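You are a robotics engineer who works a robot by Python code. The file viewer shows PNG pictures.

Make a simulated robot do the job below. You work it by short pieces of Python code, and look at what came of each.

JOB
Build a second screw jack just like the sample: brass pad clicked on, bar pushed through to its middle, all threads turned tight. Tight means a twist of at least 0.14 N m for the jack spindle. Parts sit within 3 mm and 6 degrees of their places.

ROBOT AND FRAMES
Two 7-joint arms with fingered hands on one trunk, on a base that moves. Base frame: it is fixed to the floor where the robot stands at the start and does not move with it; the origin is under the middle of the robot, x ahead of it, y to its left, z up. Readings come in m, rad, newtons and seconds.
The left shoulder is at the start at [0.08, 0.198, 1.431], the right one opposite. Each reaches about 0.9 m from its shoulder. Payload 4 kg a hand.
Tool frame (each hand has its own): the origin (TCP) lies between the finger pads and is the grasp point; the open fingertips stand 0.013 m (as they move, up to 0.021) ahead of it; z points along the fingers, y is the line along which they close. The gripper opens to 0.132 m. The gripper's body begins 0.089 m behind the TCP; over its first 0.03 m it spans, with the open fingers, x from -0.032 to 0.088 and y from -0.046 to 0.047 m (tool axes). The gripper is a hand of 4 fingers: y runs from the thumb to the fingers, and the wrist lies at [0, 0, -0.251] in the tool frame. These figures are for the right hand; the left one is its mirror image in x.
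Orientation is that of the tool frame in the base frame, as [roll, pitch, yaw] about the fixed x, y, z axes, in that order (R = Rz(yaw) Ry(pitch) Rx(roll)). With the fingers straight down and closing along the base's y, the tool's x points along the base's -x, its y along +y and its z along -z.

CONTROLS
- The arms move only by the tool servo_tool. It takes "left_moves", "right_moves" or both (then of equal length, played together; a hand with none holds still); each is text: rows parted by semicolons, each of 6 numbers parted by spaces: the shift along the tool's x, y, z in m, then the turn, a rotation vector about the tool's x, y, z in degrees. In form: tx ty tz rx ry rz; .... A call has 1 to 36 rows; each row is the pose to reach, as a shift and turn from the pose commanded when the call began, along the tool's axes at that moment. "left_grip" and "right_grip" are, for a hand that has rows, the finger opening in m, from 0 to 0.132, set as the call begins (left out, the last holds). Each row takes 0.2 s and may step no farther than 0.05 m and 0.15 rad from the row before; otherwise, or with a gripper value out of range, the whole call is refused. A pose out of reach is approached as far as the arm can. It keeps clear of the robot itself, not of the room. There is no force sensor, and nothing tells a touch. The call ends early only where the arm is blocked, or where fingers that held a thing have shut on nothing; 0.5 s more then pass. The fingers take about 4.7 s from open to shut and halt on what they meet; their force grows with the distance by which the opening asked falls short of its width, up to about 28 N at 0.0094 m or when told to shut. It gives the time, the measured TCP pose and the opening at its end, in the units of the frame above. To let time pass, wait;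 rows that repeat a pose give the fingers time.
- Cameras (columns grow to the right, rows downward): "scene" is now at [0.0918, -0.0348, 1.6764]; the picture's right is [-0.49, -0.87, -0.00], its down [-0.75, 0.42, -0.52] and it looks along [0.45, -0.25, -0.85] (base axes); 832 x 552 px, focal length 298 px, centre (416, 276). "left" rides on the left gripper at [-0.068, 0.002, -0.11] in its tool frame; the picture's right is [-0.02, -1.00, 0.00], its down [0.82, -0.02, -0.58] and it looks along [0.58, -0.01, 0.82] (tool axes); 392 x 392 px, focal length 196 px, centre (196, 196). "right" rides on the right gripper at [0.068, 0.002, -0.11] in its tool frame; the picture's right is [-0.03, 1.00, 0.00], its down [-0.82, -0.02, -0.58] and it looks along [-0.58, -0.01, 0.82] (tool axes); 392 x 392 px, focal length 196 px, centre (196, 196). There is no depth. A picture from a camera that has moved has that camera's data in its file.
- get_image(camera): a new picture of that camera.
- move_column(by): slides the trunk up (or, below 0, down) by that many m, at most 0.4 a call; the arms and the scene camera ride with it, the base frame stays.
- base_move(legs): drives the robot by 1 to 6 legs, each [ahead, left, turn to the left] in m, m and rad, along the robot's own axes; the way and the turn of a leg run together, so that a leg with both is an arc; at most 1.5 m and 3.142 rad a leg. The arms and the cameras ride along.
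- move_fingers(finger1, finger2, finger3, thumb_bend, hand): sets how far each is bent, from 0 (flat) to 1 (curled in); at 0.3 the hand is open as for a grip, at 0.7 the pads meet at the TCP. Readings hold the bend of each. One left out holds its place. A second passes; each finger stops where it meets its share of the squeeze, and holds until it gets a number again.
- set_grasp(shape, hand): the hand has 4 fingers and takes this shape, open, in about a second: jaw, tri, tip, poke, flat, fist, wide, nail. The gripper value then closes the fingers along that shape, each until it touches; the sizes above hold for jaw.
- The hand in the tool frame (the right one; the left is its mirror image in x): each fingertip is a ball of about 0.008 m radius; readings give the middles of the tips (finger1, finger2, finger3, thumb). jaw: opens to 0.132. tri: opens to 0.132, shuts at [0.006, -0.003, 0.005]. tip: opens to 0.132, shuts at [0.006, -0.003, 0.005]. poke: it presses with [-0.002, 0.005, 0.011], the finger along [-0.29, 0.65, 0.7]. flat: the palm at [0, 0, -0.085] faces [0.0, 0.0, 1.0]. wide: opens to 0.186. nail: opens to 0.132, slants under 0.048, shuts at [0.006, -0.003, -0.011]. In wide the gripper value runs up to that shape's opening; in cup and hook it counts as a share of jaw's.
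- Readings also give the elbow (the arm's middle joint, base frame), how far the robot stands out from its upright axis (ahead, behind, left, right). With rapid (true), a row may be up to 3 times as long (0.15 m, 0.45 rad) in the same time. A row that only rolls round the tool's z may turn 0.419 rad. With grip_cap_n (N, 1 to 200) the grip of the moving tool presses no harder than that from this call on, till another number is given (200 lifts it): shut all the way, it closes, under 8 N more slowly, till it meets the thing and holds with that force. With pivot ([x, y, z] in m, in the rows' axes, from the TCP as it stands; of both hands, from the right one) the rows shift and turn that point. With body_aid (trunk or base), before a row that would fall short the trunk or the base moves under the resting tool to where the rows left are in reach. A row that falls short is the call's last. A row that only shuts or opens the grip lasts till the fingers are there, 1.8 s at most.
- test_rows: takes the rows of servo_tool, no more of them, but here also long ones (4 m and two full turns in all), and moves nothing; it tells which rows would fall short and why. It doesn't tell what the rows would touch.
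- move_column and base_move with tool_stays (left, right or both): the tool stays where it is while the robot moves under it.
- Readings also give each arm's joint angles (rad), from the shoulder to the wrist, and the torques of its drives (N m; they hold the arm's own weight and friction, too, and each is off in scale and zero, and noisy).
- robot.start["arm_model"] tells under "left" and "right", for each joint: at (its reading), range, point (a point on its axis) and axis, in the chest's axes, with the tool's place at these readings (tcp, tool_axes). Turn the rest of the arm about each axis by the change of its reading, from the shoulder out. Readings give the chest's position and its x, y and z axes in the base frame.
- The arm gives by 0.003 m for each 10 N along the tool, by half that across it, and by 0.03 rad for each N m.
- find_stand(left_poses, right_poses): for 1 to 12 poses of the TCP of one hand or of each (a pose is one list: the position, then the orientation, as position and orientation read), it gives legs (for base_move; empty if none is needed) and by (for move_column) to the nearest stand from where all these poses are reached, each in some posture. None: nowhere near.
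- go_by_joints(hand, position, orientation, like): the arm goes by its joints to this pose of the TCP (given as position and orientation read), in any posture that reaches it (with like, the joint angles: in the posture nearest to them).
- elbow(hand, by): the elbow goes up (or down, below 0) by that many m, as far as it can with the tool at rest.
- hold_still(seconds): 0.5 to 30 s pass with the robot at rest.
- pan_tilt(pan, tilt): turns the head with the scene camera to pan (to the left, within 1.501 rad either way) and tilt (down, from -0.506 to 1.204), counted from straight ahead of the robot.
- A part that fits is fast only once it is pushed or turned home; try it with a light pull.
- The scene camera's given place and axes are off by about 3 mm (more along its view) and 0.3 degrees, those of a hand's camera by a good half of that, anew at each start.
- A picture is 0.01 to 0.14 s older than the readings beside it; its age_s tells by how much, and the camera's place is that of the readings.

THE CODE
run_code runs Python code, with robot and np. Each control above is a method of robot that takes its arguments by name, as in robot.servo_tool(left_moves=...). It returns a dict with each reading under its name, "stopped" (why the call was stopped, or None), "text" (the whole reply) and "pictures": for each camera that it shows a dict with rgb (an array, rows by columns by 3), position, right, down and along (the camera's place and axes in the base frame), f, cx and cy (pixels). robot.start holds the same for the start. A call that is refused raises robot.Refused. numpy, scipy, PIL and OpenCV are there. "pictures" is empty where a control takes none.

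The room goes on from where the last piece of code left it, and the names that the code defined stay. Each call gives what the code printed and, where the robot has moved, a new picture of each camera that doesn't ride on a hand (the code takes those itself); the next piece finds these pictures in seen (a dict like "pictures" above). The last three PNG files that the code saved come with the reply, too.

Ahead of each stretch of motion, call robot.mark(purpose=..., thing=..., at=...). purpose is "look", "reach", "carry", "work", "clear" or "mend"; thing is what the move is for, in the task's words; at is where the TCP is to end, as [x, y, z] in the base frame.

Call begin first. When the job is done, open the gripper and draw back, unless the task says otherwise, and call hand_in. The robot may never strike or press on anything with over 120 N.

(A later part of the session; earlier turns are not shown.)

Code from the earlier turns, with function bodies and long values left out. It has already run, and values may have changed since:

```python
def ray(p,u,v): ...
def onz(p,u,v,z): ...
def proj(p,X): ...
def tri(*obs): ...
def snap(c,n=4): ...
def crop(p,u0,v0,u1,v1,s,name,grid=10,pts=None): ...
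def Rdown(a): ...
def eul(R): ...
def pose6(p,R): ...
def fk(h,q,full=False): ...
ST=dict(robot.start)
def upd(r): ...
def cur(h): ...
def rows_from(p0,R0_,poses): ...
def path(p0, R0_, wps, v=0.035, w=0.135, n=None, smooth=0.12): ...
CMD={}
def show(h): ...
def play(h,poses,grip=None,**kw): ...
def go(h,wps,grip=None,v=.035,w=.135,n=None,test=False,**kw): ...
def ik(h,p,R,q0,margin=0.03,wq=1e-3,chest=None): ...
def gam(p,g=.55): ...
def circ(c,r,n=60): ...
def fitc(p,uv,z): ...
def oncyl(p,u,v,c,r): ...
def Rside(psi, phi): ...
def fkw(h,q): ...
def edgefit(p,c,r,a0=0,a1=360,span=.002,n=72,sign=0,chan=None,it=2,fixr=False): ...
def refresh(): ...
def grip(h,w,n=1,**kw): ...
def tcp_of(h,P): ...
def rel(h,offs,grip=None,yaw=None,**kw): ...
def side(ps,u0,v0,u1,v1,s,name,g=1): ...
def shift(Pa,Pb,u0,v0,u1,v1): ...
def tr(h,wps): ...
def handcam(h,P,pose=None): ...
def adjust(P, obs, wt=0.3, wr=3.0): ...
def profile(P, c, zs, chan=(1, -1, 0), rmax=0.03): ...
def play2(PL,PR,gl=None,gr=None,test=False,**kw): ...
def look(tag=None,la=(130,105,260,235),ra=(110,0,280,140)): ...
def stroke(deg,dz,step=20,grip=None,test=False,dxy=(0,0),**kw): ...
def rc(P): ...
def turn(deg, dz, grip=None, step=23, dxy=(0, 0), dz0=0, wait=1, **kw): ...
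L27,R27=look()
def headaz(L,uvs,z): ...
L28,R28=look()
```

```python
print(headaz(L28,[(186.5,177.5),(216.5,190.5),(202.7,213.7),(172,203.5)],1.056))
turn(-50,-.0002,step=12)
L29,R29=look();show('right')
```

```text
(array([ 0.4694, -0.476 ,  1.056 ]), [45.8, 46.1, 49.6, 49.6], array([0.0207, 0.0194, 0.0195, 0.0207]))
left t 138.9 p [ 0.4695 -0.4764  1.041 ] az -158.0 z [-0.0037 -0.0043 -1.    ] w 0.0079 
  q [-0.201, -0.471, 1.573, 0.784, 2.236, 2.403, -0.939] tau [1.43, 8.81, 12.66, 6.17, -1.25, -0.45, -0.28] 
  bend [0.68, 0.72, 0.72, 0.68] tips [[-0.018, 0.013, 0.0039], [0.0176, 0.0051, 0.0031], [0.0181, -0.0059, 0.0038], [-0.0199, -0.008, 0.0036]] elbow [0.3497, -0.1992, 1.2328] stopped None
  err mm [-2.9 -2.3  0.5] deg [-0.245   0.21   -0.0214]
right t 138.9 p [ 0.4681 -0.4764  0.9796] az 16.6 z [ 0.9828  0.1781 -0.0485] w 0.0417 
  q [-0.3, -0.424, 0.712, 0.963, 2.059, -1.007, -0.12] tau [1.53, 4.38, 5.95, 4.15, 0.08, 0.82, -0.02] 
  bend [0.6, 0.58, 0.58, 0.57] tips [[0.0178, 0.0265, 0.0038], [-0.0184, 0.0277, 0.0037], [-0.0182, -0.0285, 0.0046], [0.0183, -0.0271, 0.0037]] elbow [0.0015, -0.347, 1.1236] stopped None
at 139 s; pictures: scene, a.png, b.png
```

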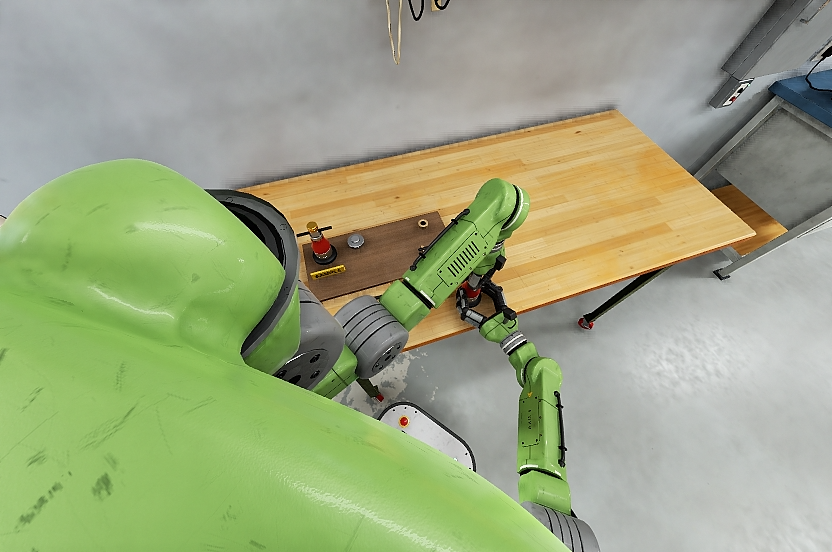

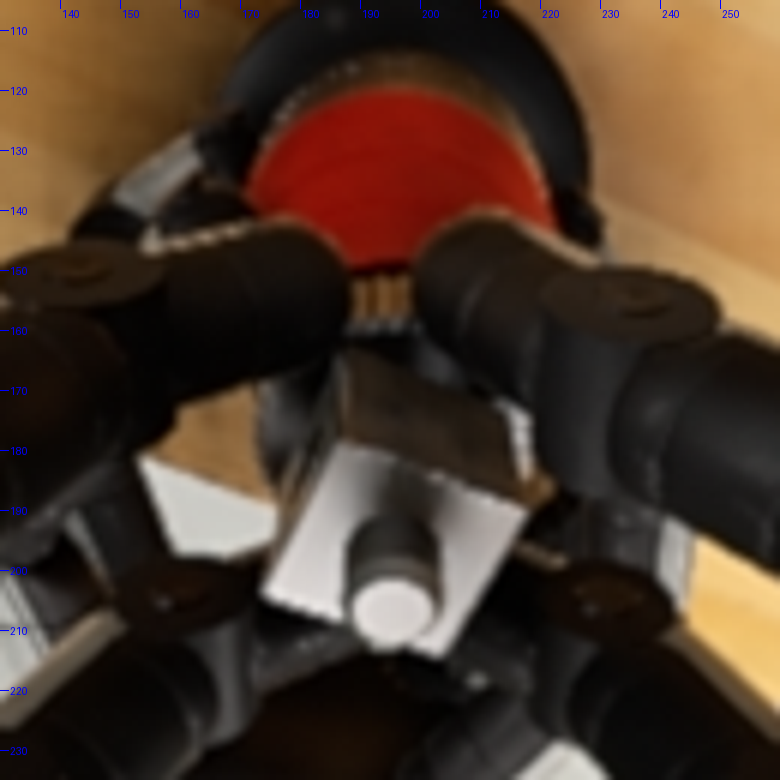

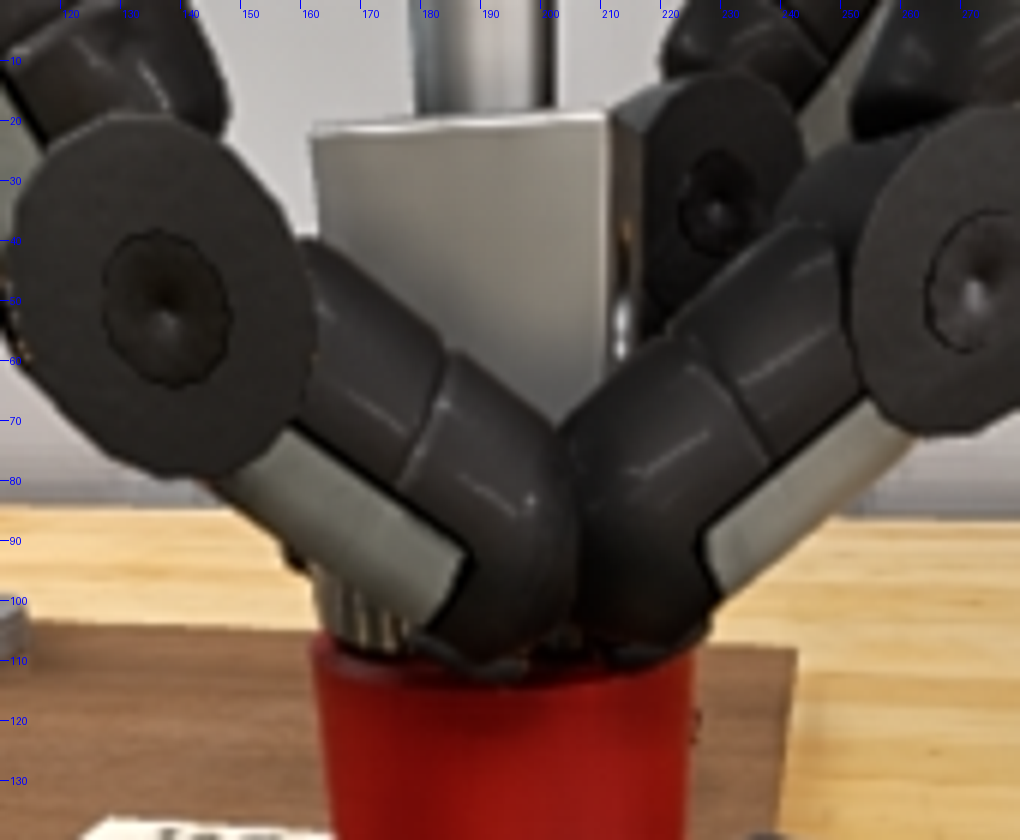

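```python
turn(-12,0,step=4)
L30,R30=look();show('right')
side([L29,L30],160,160,230,225,10,'c.png')
```

```text
left t 140.7 p [ 0.4702 -0.4741  1.0398] az -170.0 z [-0.002 -0.006 -1.   ] w 0.008 
  q [-0.201, -0.476, 1.578, 0.782, 2.238, 2.4, -1.148] tau [1.75, 8.57, 12.09, 6.42, -1.18, -0.32, -0.36] 
  bend [0.68, 0.72, 0.72, 0.68] tips [[-0.0181, 0.0115, 0.0045], [0.0176, 0.0051, 0.0031], [0.0181, -0.0059, 0.0038], [-0.0199, -0.008, 0.0036]] elbow [0.3496, -0.1955, 1.2367] stopped None
  err mm [-2.2  0.  -0.7] deg [-0.3454  0.1136  0.0039]
right t 140.7 p [ 0.4682 -0.4765  0.9796] az 17.3 z [ 0.9829  0.1781 -0.0474] w 0.0417 
  q [-0.302, -0.426, 0.712, 0.965, 2.059, -1.002, -0.124] tau [1.87, 4.39, 5.88, 4.36, 0.03, 0.82, 0.04] 
  bend [0.6, 0.58, 0.58, 0.57] tips [[0.0176, 0.0256, 0.004], [-0.0184, 0.0277, 0.0037], [-0.0182, -0.0285, 0.0046], [0.0183, -0.0271, 0.0037]] elbow [-0.0002, -0.3507, 1.1203] stopped None
at 141 s; pictures: scene, a.png, b.png, c.png
```

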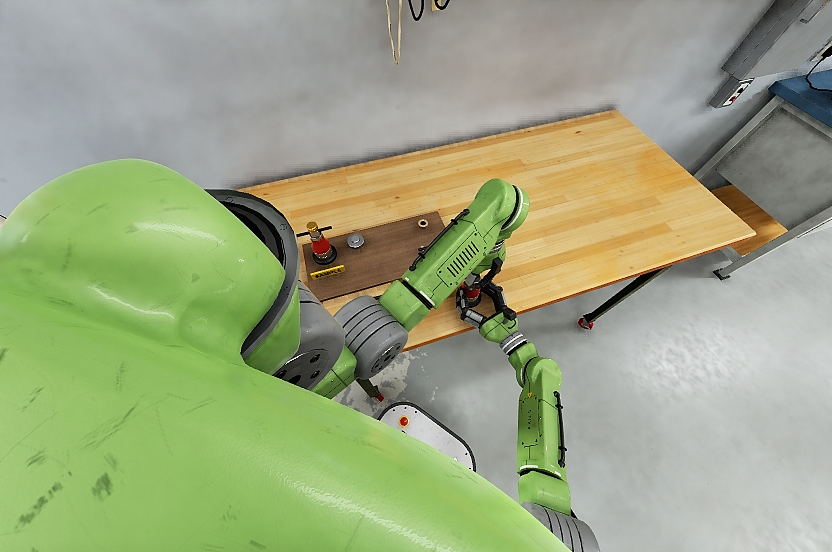

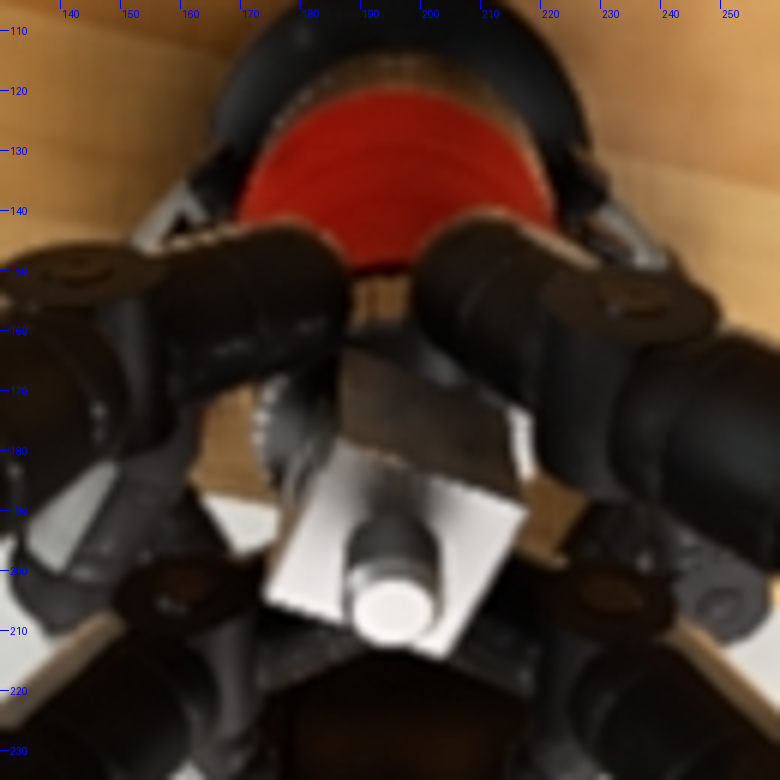

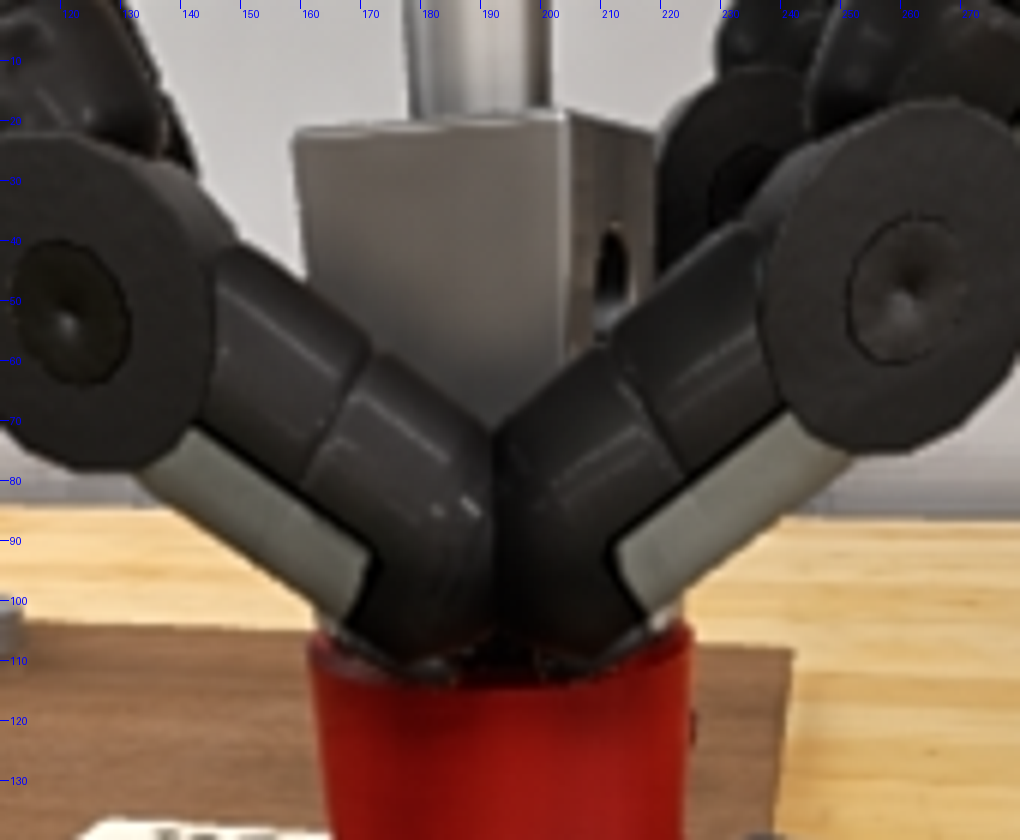

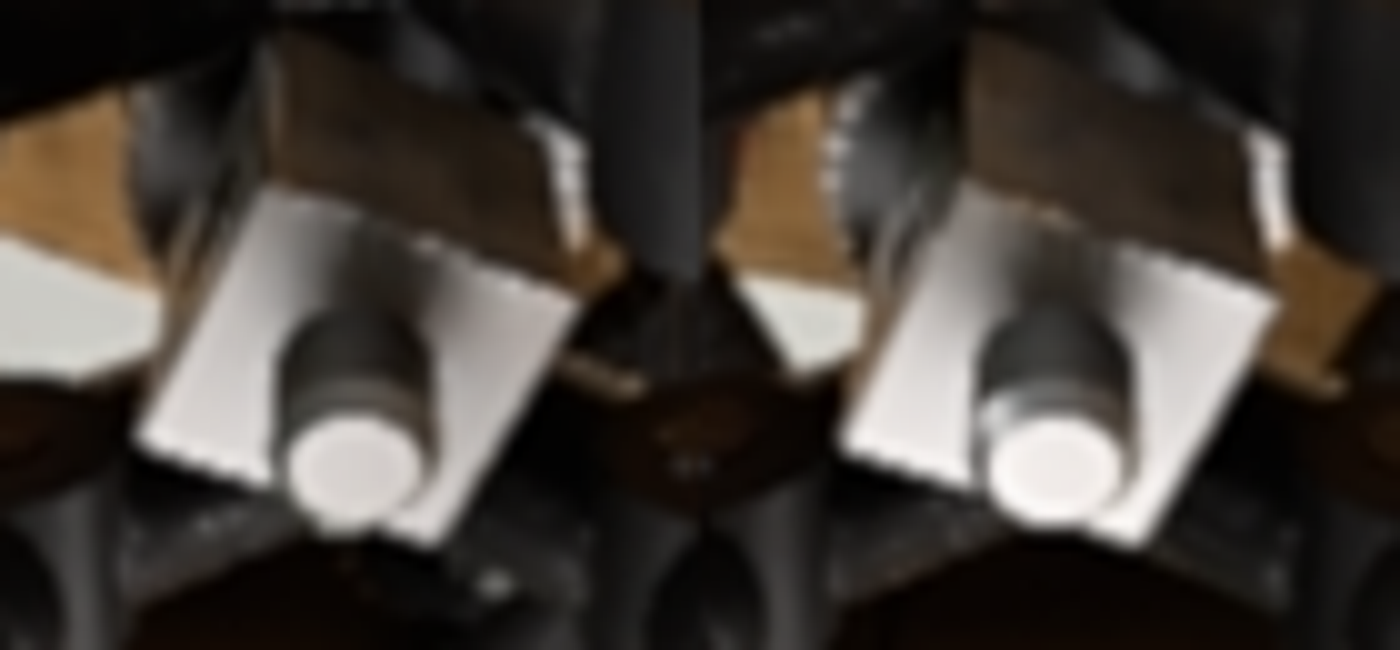

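```python
PD=np.array([.829,-.0515]);RPd=Rdown(200)
robot.mark(purpose='clear',thing='jack spindle',at=[.53,-.463,1.07])
grip('left',.03)
L31=handcam('left',snap('left',4));R31=handcam('right',snap('right',4))
PT=np.r_[PD,0]+RPd[:,0]*.0172
robot.mark(purpose='reach',thing='brass pad',at=[PT[0],PT[1],.954])
W=[([.487,-.4715,1.055],Rdown(190)),([.53,-.458,1.088],Rdown(191)),([.62,-.33,1.122],Rdown(194)),([.79,-.09,1.122],RPd),([PT[0]+.004,PT[1]+.002,1.09],RPd),([PT[0],PT[1],.985],RPd)]
go('left',W,v=.035,test=True)
go('left',W,v=.035,grip=.046)
L32=handcam('left',snap('left',6))
crop(L32,0,0,392,392,3,'a.png',20,pts=np.r_[circ([*PD,.953],.0125,30),circ([*PD,.937],.0125,30)])
crop(L31,130,105,260,235,7,'b.png',10)
R32=handcam('right',snap('right',6));crop(R32,110,0,280,270,4,'c.png',10)
```

```text
left t 142.2 p [ 0.4723 -0.4732  1.04  ] az -170.2 z [ 0.0037 -0.004  -1.    ] w 0.0313 
  q [-0.199, -0.478, 1.578, 0.784, 2.232, 2.396, -1.152] tau [-0.46, 9.25, 12.68, 6.57, -0.04, 0.01, -0.02] 
  bend [0.61, 0.61, 0.6, 0.61] tips [[-0.018, 0.0228, 0.0052], [0.018, 0.0243, 0.0051], [0.0179, -0.0237, 0.0043], [-0.0183, -0.024, 0.005]] elbow [0.3496, -0.1955, 1.2367] stopped None
  err mm [-0.1  0.9 -0.5] deg [-0.2296 -0.2146 -0.1689]
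22 left hand would fall short: row 7, 8, 9, 10, 11 (row 7: joint 3, 6 at its end (1 is at the shoulder); short by 0.024 m and 0.0 rad; another posture of the arm reaches the last pose; with body_aid the robot looks for a place from which the rows are in reach)
left fingertips at the last pose, as now bent (base frame): [[0.822, -0.031, 0.979], [0.788, -0.042, 0.979], [0.804, -0.087, 0.979], [0.838, -0.074, 0.979]]
left t 144.0 p [ 0.5976 -0.3619  1.1116] az -167.1 z [ 0.0004 -0.0016 -1.    ] w 0.0456 
  q [0.239, -0.485, 1.679, 0.873, 1.834, 2.875, -1.936] tau [-0.84, 9.39, 13.07, 6.11, -0.05, -0.08, -0.05] 
  bend [0.56, 0.56, 0.56, 0.56] tips [[-0.0177, 0.031, 0.0047], [0.0179, 0.0306, 0.0053], [0.0183, -0.0312, 0.0051], [-0.0179, -0.0311, 0.0053]] elbow [0.3803, -0.1731, 1.2486] stopped None
  err mm [-215.2373 -304.5173  126.6   ] deg [-0.0876 -0.0258 -7.1318]
at 144 s; pictures: scene, a.png, b.png, c.png
```

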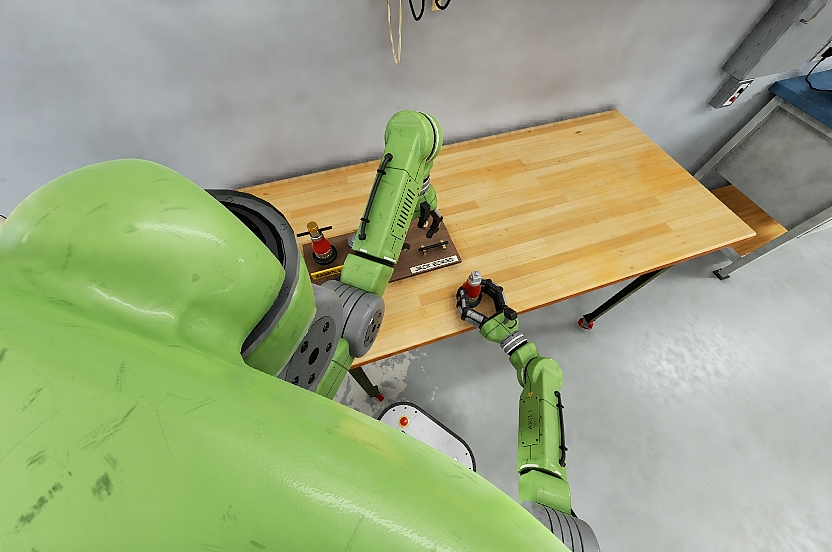

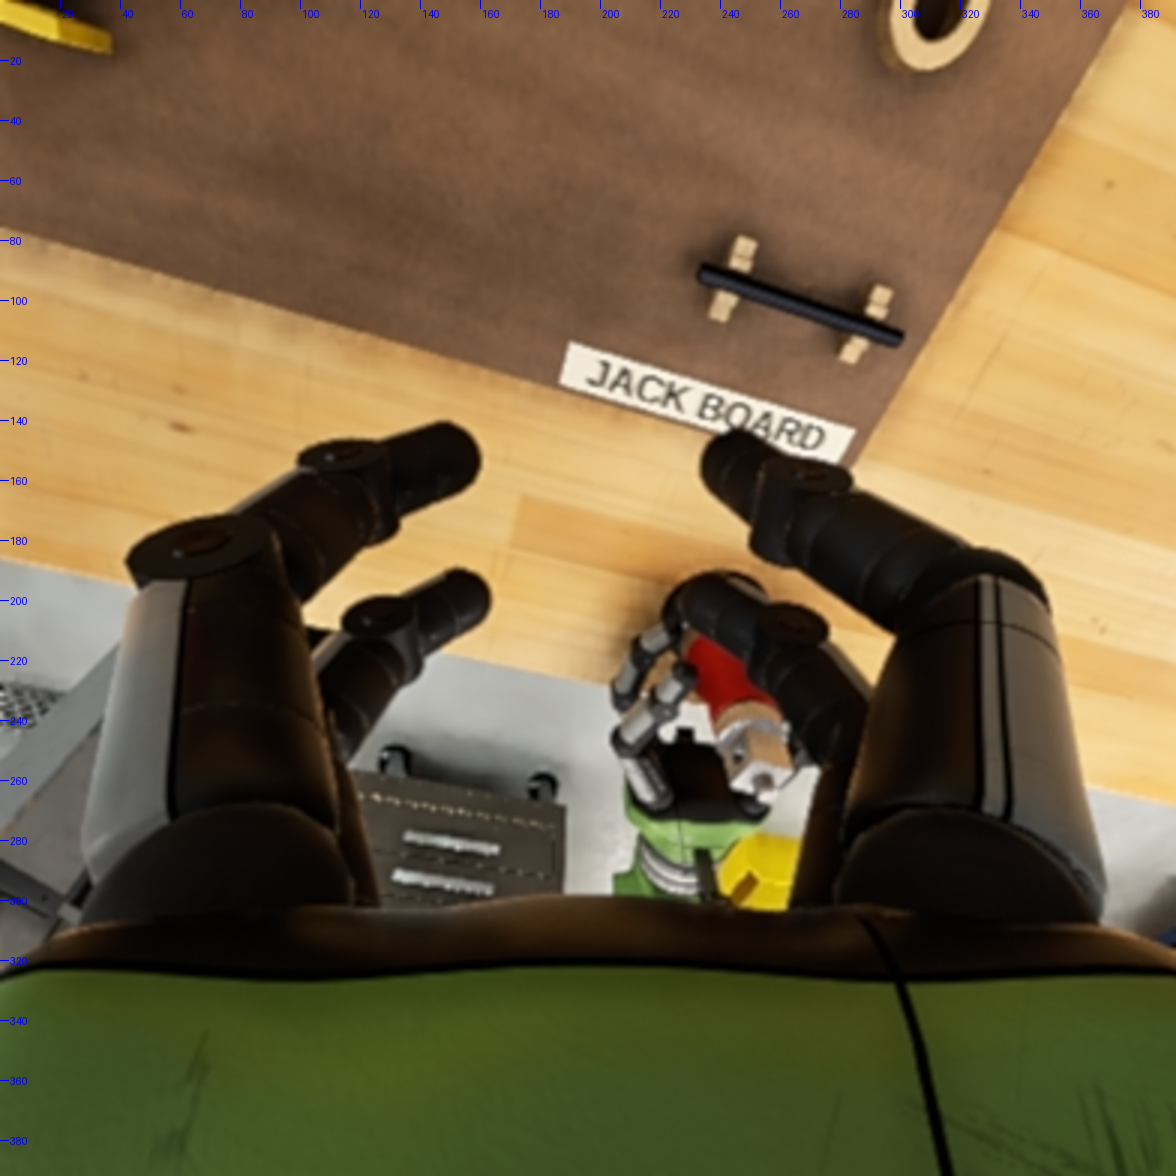

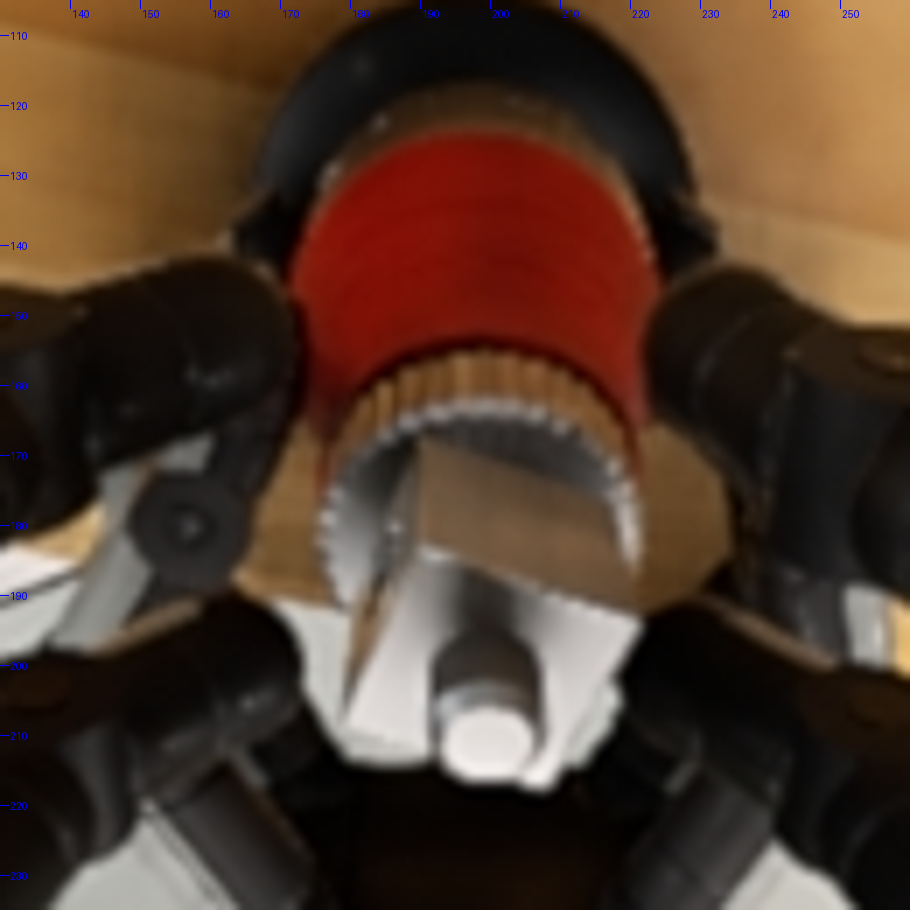

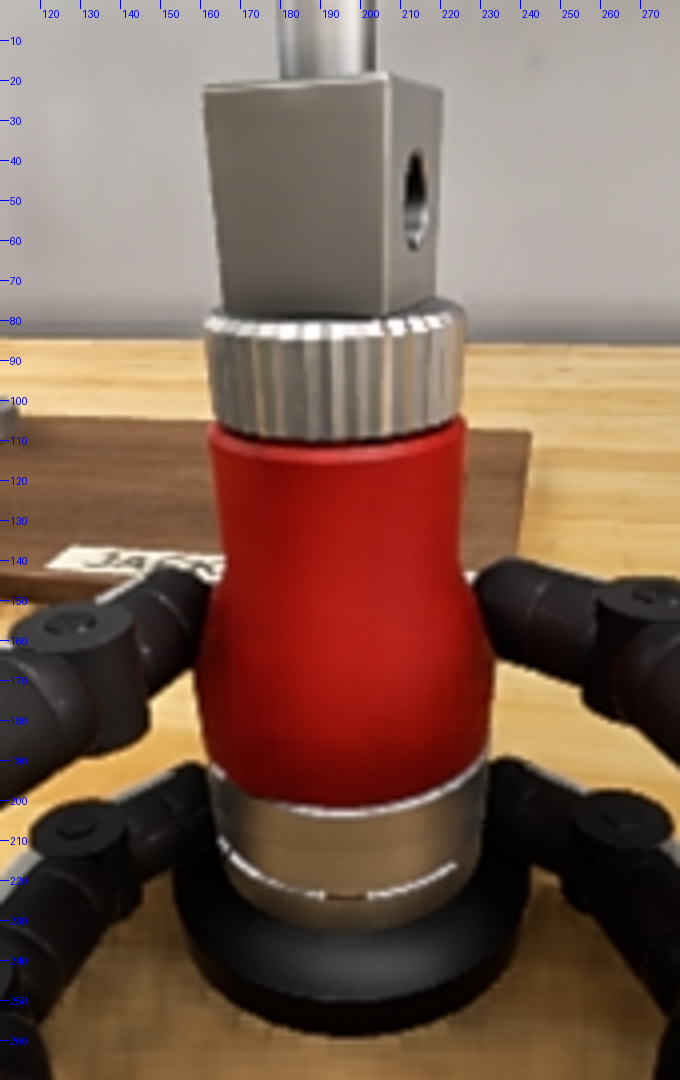

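```python
print(ST['text'][-420:]);print([k for k in ST.keys() if k not in robot.start])
CMD['left']=None
print(robot.test_rows(left_moves='0 0 0 0 0 0')['text'])
p,R=cur('left');print(p+np.array(ST['left_fingertips'])@R.T)
W=[([.69,-.30,1.117],Rdown(195)),([.76,-.19,1.12],Rdown(198)),([.80,-.09,1.115],RPd),([PT[0]+.004,PT[1],1.075],RPd),([PT[0],PT[1],.985],RPd)]
go('left',W,v=.035,test=True)
```

```text
-0.15, 0.31, -0.08]
right_elbow: [-0.0005, -0.351, 1.122]
left joints allow a turn about the tool's z of: [1.047, -4.887]
trunk travel left (down, up): [-0.839, 0.001]
robot x, y, heading: [0.1059, -0.1644, -0.958]
stands out: [0.52, 0.275, 0.379, 0.284]
chest position: [0.1061, -0.1636, 1.4266]
chest axes: [[0.5762, -0.8173, -0.0008], [0.8173, 0.5762, -0.0004], [0.0008, -0.0004, 1.0]]
head pan, tilt: [0.599, 1.051]
["left joints allow a turn about the tool's z of", 'cut short', 'taken', "right joints allow a turn about the tool's z of", 'left hand out of reach, approached as far as the arm can']
every row is in reach
left fingertips at the last pose, as now bent (base frame): [[0.608, -0.328, 1.106], [0.573, -0.336, 1.106], [0.587, -0.397, 1.106], [0.622, -0.388, 1.107]]
[[ 0.608  -0.3277  1.1069]
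 [ 0.5733 -0.3361  1.1063]
 [ 0.5867 -0.3964  1.1065]
 [ 0.622  -0.3882  1.1063]]
16 every row is in reach
left fingertips at the last pose, as now bent (base frame): [[0.818, -0.022, 0.98], [0.784, -0.034, 0.98], [0.805, -0.092, 0.98], [0.839, -0.08, 0.98]]
at 144 s; pictures: scene
```

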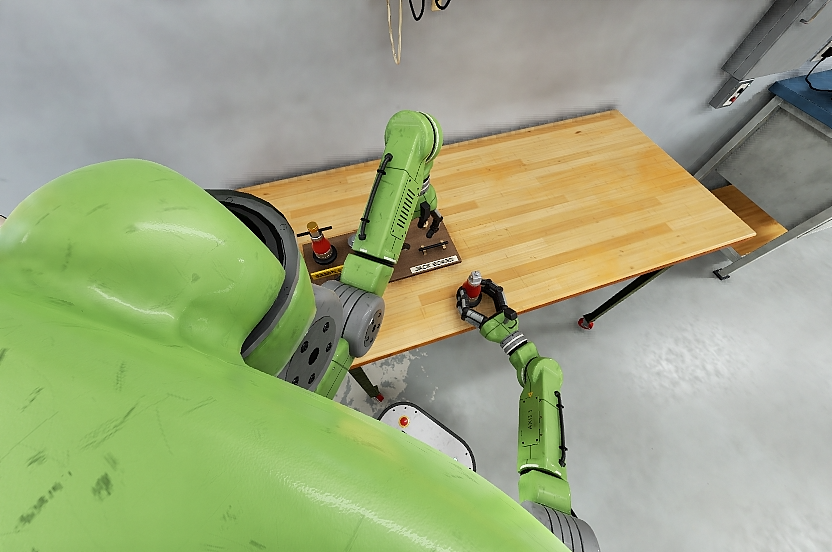

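```python
def sgo(h,wps,grip=None,v=.035,w=.135,n=None,**kw):
    c=CMD.get(h) or cur(h);CMD[h]=c;poses=path(*c,wps,v,w,n)
    t=robot.test_rows(**{h+'_moves':rows_from(*c,poses)})['text']
    if not t.startswith('every row'): raise RuntimeError(t)
    return play(h,poses,grip,**kw)
LB=L32
sgo('left',W,v=.035)
L33=handcam('left',snap('left',6))
crop(L33,0,0,392,392,3,'a.png',20,pts=np.r_[circ([*PD,.953],.0125,30),circ([*PD,.937],.0125,30)])
crop(L33,160,100,235,175,12,'b.png',5,pts=np.r_[circ([*PD,.953],.0125,30),circ([*PD,.937],.0125,30)])
```

```text
left t 148.2 p [ 0.8116 -0.0566  0.9848] az -159.9 z [ 0.0056 -0.0007 -1.    ] w 0.0456 
  q [1.072, 0.148, 0.995, 0.593, 2.4, 2.147, -2.079] tau [-0.53, 14.81, 13.58, 6.84, 0.06, 0.02, -0.09] 
  bend [0.56, 0.56, 0.56, 0.56] tips [[-0.0177, 0.031, 0.0047], [0.0179, 0.0306, 0.0053], [0.0183, -0.0312, 0.0051], [-0.0179, -0.0311, 0.0053]] elbow [0.502, -0.0907, 1.2212] stopped None
  err mm [-1.2373  0.7827 -0.2   ] deg [-0.0414 -0.32    0.0871]
at 148 s; pictures: scene, a.png, b.png
```

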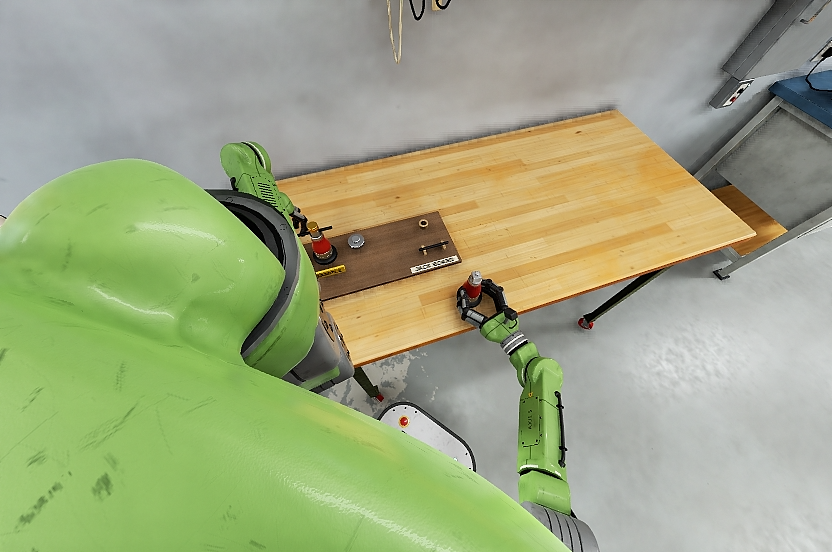

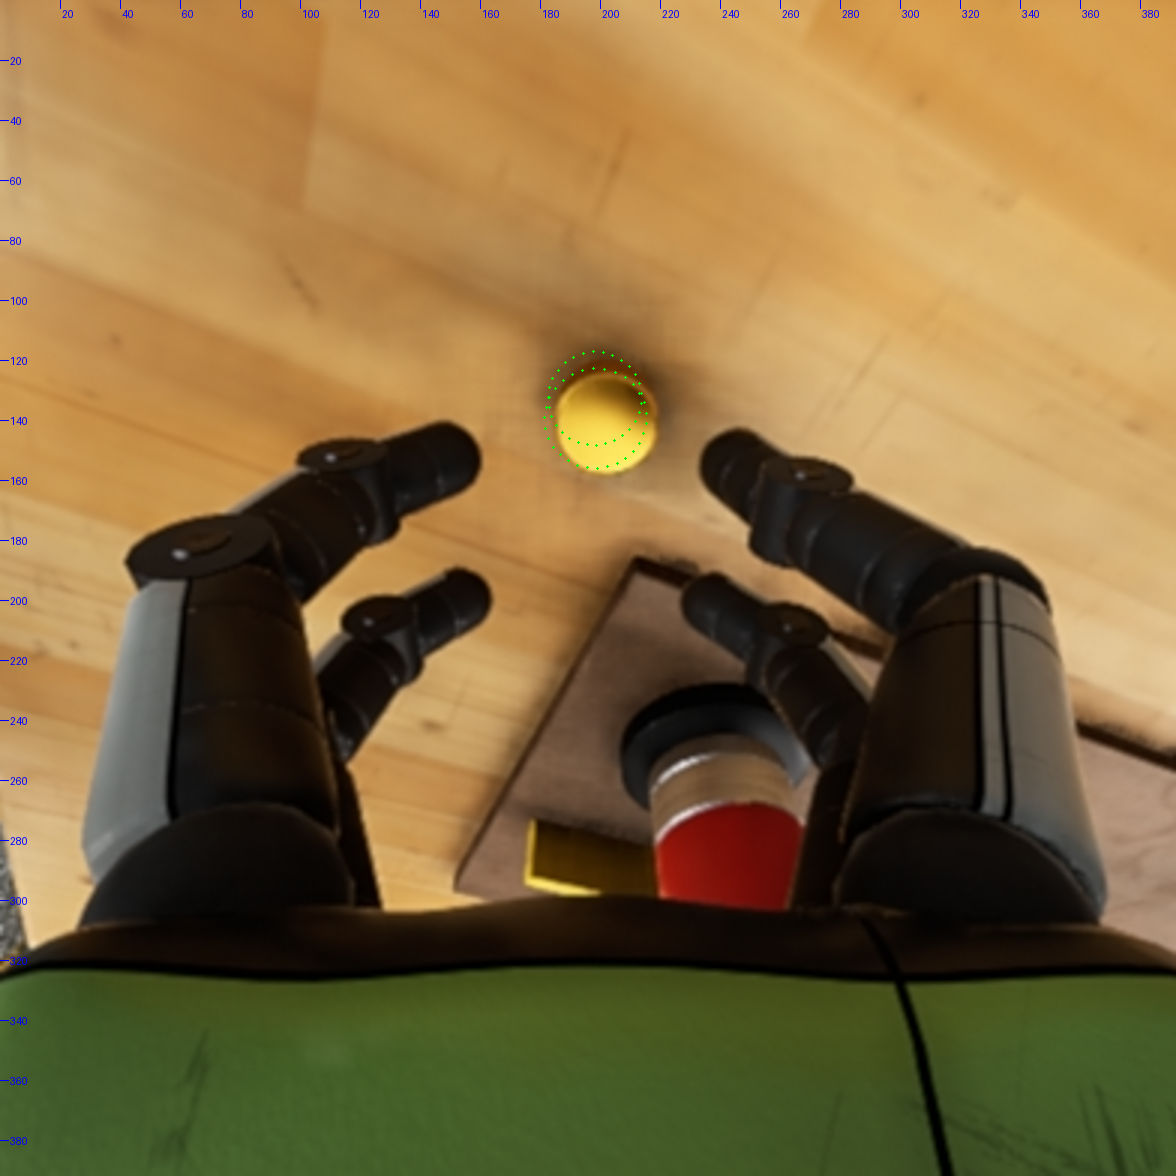

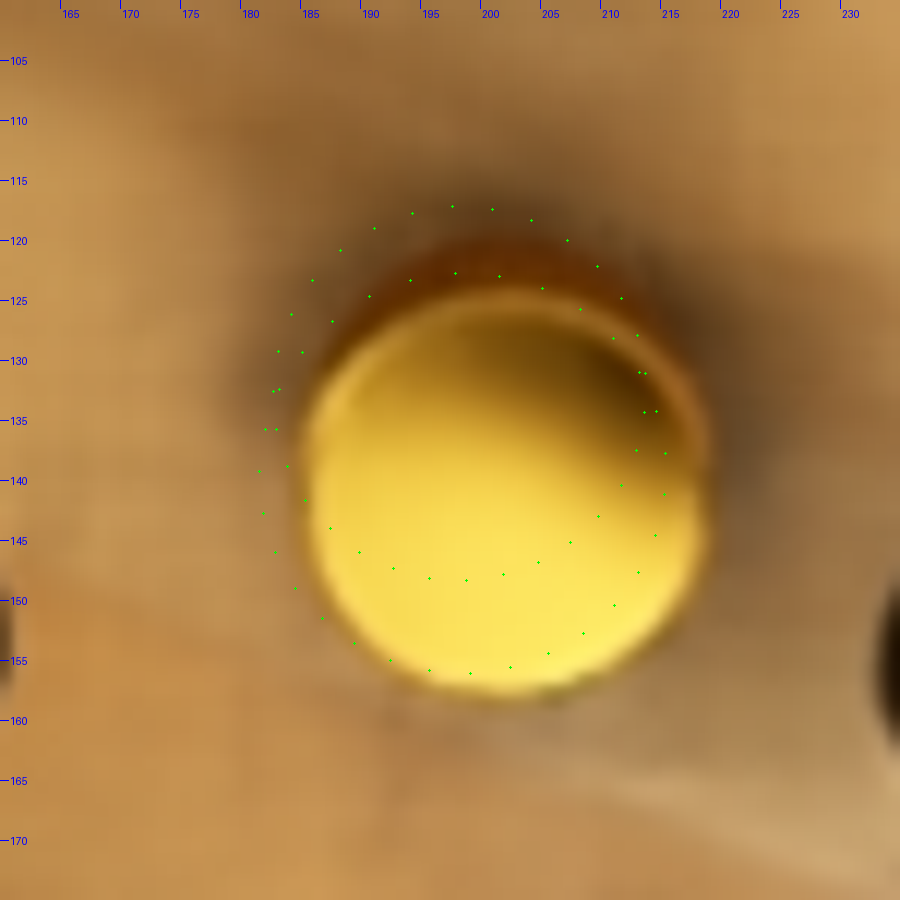

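```python
c,r,e=fitc(L33,[(185.3,141),(219,141),(202,124),(202,158)],.953);print(c,r,onz(L33,637/3,562/3,.948),onz(L33,636/3,557/3,.937))
p,R=cur('left');pc,Rc=CMD['left']
d=c[:2]-(p+R@[-.0172,0,0])[:2];print(d)
sgo('left',[([*(pc[:2]+d),.975],Rc),([*(pc[:2]+d),.954],Rc)],v=.012)
L34=handcam('left',snap('left',6));p,R=cur('left');cc=p+R@[-.0172,0,0]
crop(L34,130,105,270,225,8,'a.png',10,pts=np.r_[circ([*cc[:2],.953],.0125,30),circ([*cc[:2],.937],.0125,30)])
```

```text
[ 0.8288 -0.0544  0.953 ] 0.012691161173218234 [ 0.7923 -0.0795  0.948 ] [ 0.7878 -0.082   0.937 ]
[ 0.0011 -0.0037]
left t 149.4 p [ 0.8143 -0.0608  0.9547] az -159.9 z [-0.0004 -0.0018 -1.    ] w 0.046 
  q [1.065, 0.171, 0.904, 0.599, 2.45, 2.056, -2.019] tau [-0.15, 14.43, 12.27, 6.18, 0.12, -0.11, -0.11] 
  bend [0.56, 0.56, 0.56, 0.56] tips [[-0.0177, 0.031, 0.0047], [0.0179, 0.0306, 0.0053], [0.0183, -0.0312, 0.0051], [-0.0179, -0.0311, 0.0053]] elbow [0.508, -0.0942, 1.2108] stopped None
  err mm [0.3766 0.2934 0.7   ] deg [-0.1054  0.0225  0.0875]
at 149 s; pictures: scene, a.png
```

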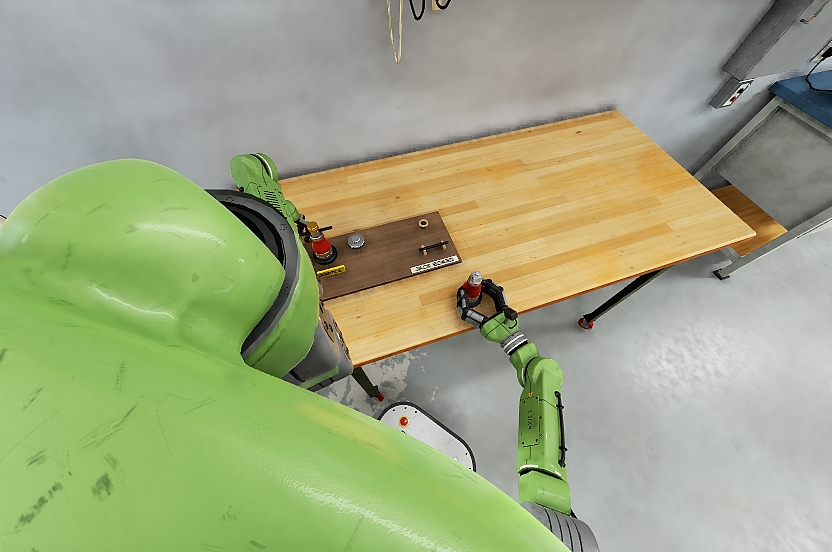

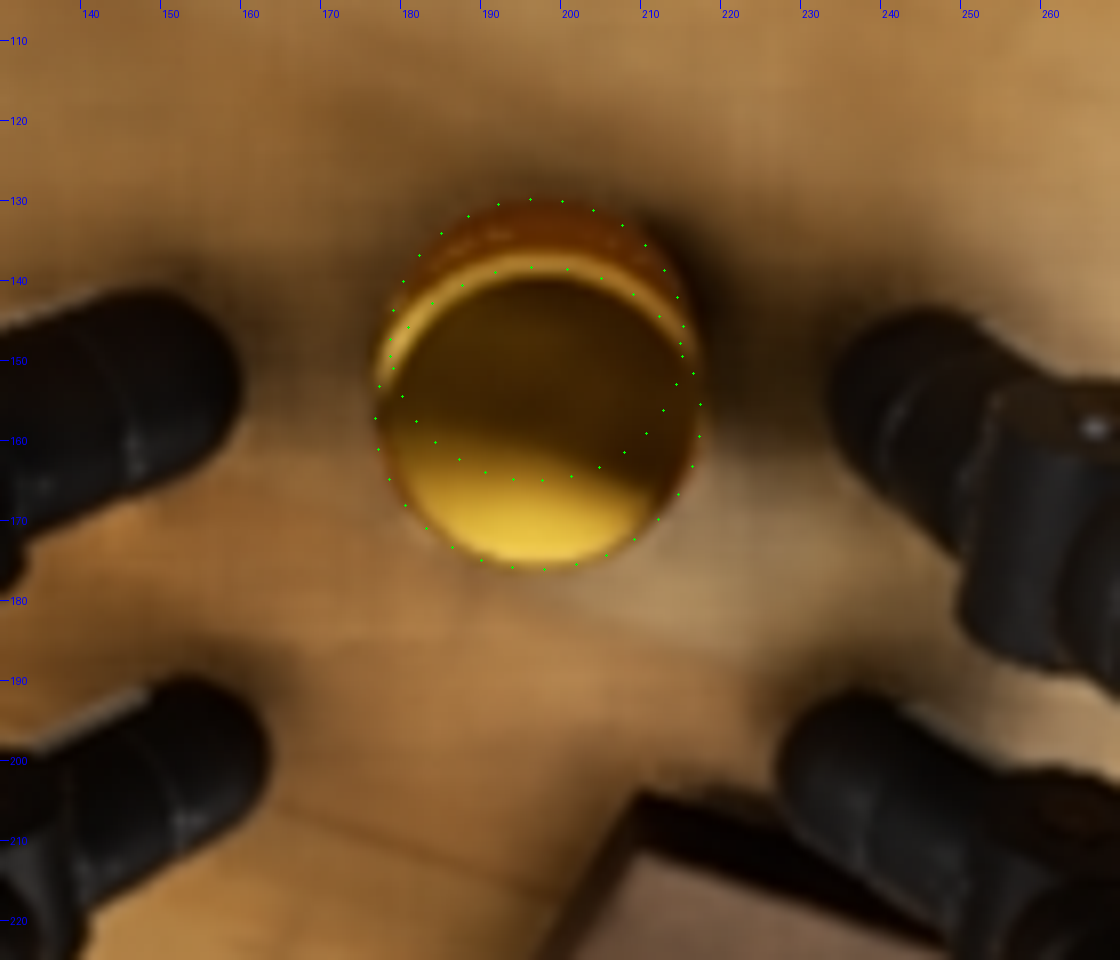

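```python
rel('left',[[0,0,-.0017]])
r=upd(robot.move_fingers(finger1=.7,thumb_bend=.7,hand='left'));show('left')
L35=handcam('left',snap('left',6));p,R=cur('left');cc=p+R@[-.0172,0,0]
crop(L35,130,105,270,225,8,'a.png',10,pts=np.r_[circ([*cc[:2],.952],.0125,30),circ([*cc[:2],.937],.0125,30)])
```

```text
left t 150.0 p [ 0.8142 -0.061   0.9545] az -160.0 z [ 0.0037 -0.0014 -1.    ] w 0.0464 
  q [1.063, 0.171, 0.901, 0.6, 2.452, 2.053, -2.016] tau [0.77, 13.99, 11.25, 5.46, 0.14, -0.18, -0.18] 
  bend [0.56, 0.56, 0.56, 0.56] tips [[-0.0177, 0.031, 0.0047], [0.0179, 0.0306, 0.0053], [0.0183, -0.0312, 0.0051], [-0.0179, -0.0311, 0.0053]] elbow [0.505, -0.0954, 1.211] stopped None
  err mm [0.2766 0.0934 2.2   ] deg [-0.0807 -0.2123  0.03  ]
left t 151.3 p [ 0.8137 -0.0622  0.9573] az -159.9 z [ 0.007   0.0042 -1.    ] w 0.0219 
  q [1.061, 0.171, 0.904, 0.6, 2.449, 2.053, -2.014] tau [0.65, 11.79, 9.83, 4.36, -0.29, -0.23, -0.1] 
  bend [0.56, 0.56, 0.56, 0.7] tips [[-0.0171, 0.0302, 0.0068], [0.0179, 0.0306, 0.0053], [0.0183, -0.0312, 0.0051], [-0.0184, -0.0074, 0.0051]] elbow [0.5036, -0.0967, 1.2149] stopped None
at 152 s; pictures: scene, a.png
```

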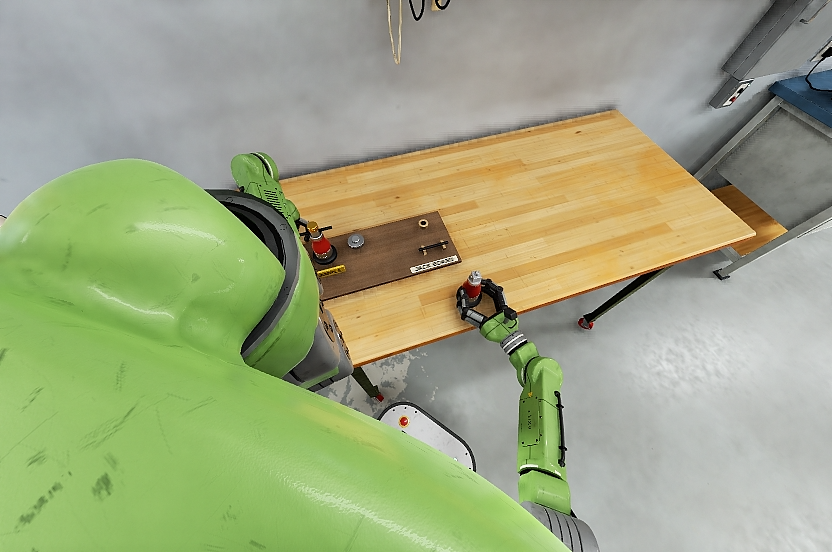

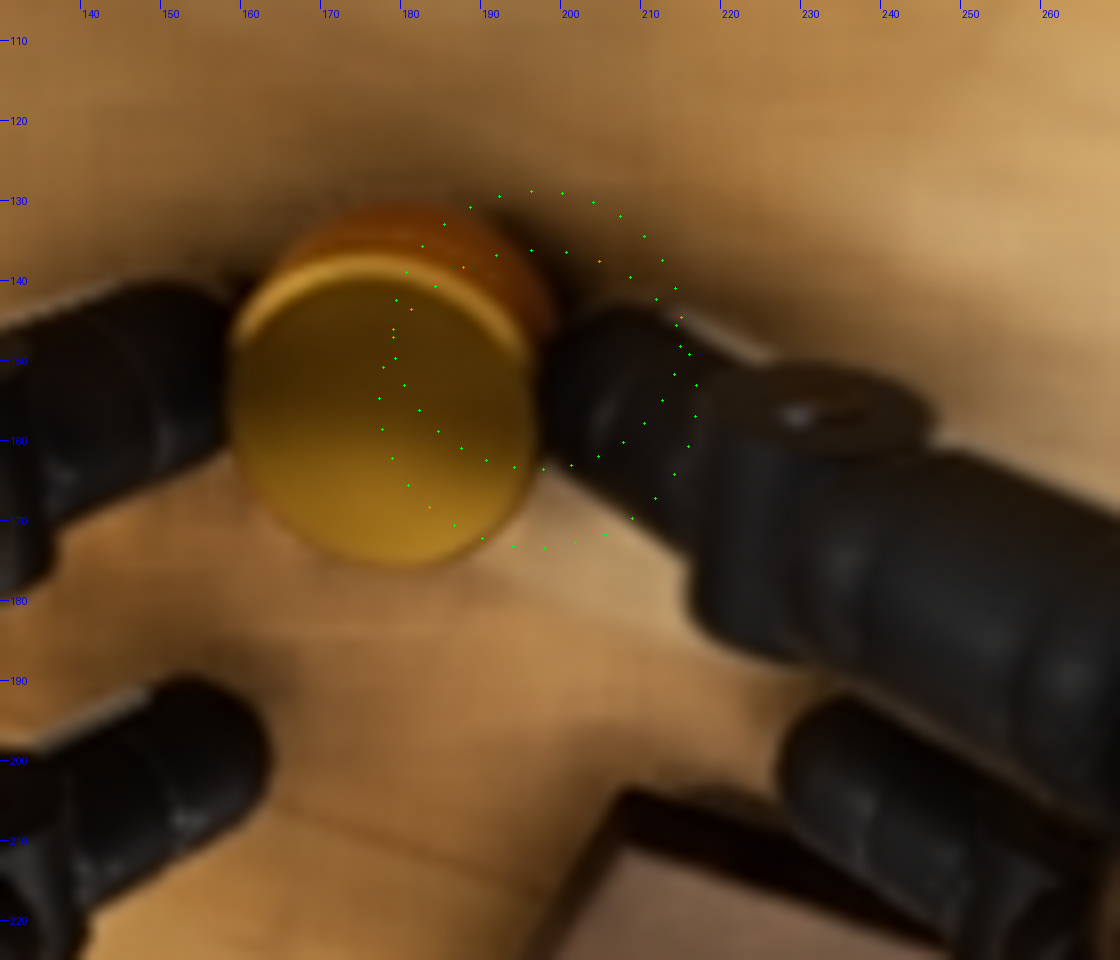

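```python
robot.mark(purpose='mend',thing='grip the brass pad anew',at=[.81,-.05,.955])
r=upd(robot.move_fingers(finger1=.56,thumb_bend=.56,hand='left'));show('left')
L36=handcam('left',snap('left',6));p,R=cur('left')
c,r,e,n=edgefit(L36,np.r_[(p+R@[-.0165,.011,0])[:2],.952],.0125,span=.002,fixr=True);print(c,e,R.T@(c-p))
crop(L36,130,105,270,225,8,'a.png',10,pts=np.r_[circ(c,.0125,30),circ([*c[:2],.937],.0125,30)])
```

```text
left t 153.3 p [ 0.8127 -0.0619  0.9555] az -159.8 z [ 0.0063  0.0061 -1.    ] w 0.0456 
  q [1.061, 0.171, 0.904, 0.6, 2.447, 2.053, -2.014] tau [0.25, 12.18, 9.44, 4.52, 0.18, -0.11, -0.16] 
  bend [0.57, 0.56, 0.56, 0.56] tips [[-0.0173, 0.0291, 0.0074], [0.0179, 0.0306, 0.0053], [0.0183, -0.0312, 0.0051], [-0.0181, -0.0317, 0.0059]] elbow [0.5036, -0.0967, 1.2149] stopped None
[ 0.8255 -0.0483  0.952 ] 0.00033080136227659797 [-0.0166  0.0083  0.0037]
at 153 s; pictures: scene, a.png
```

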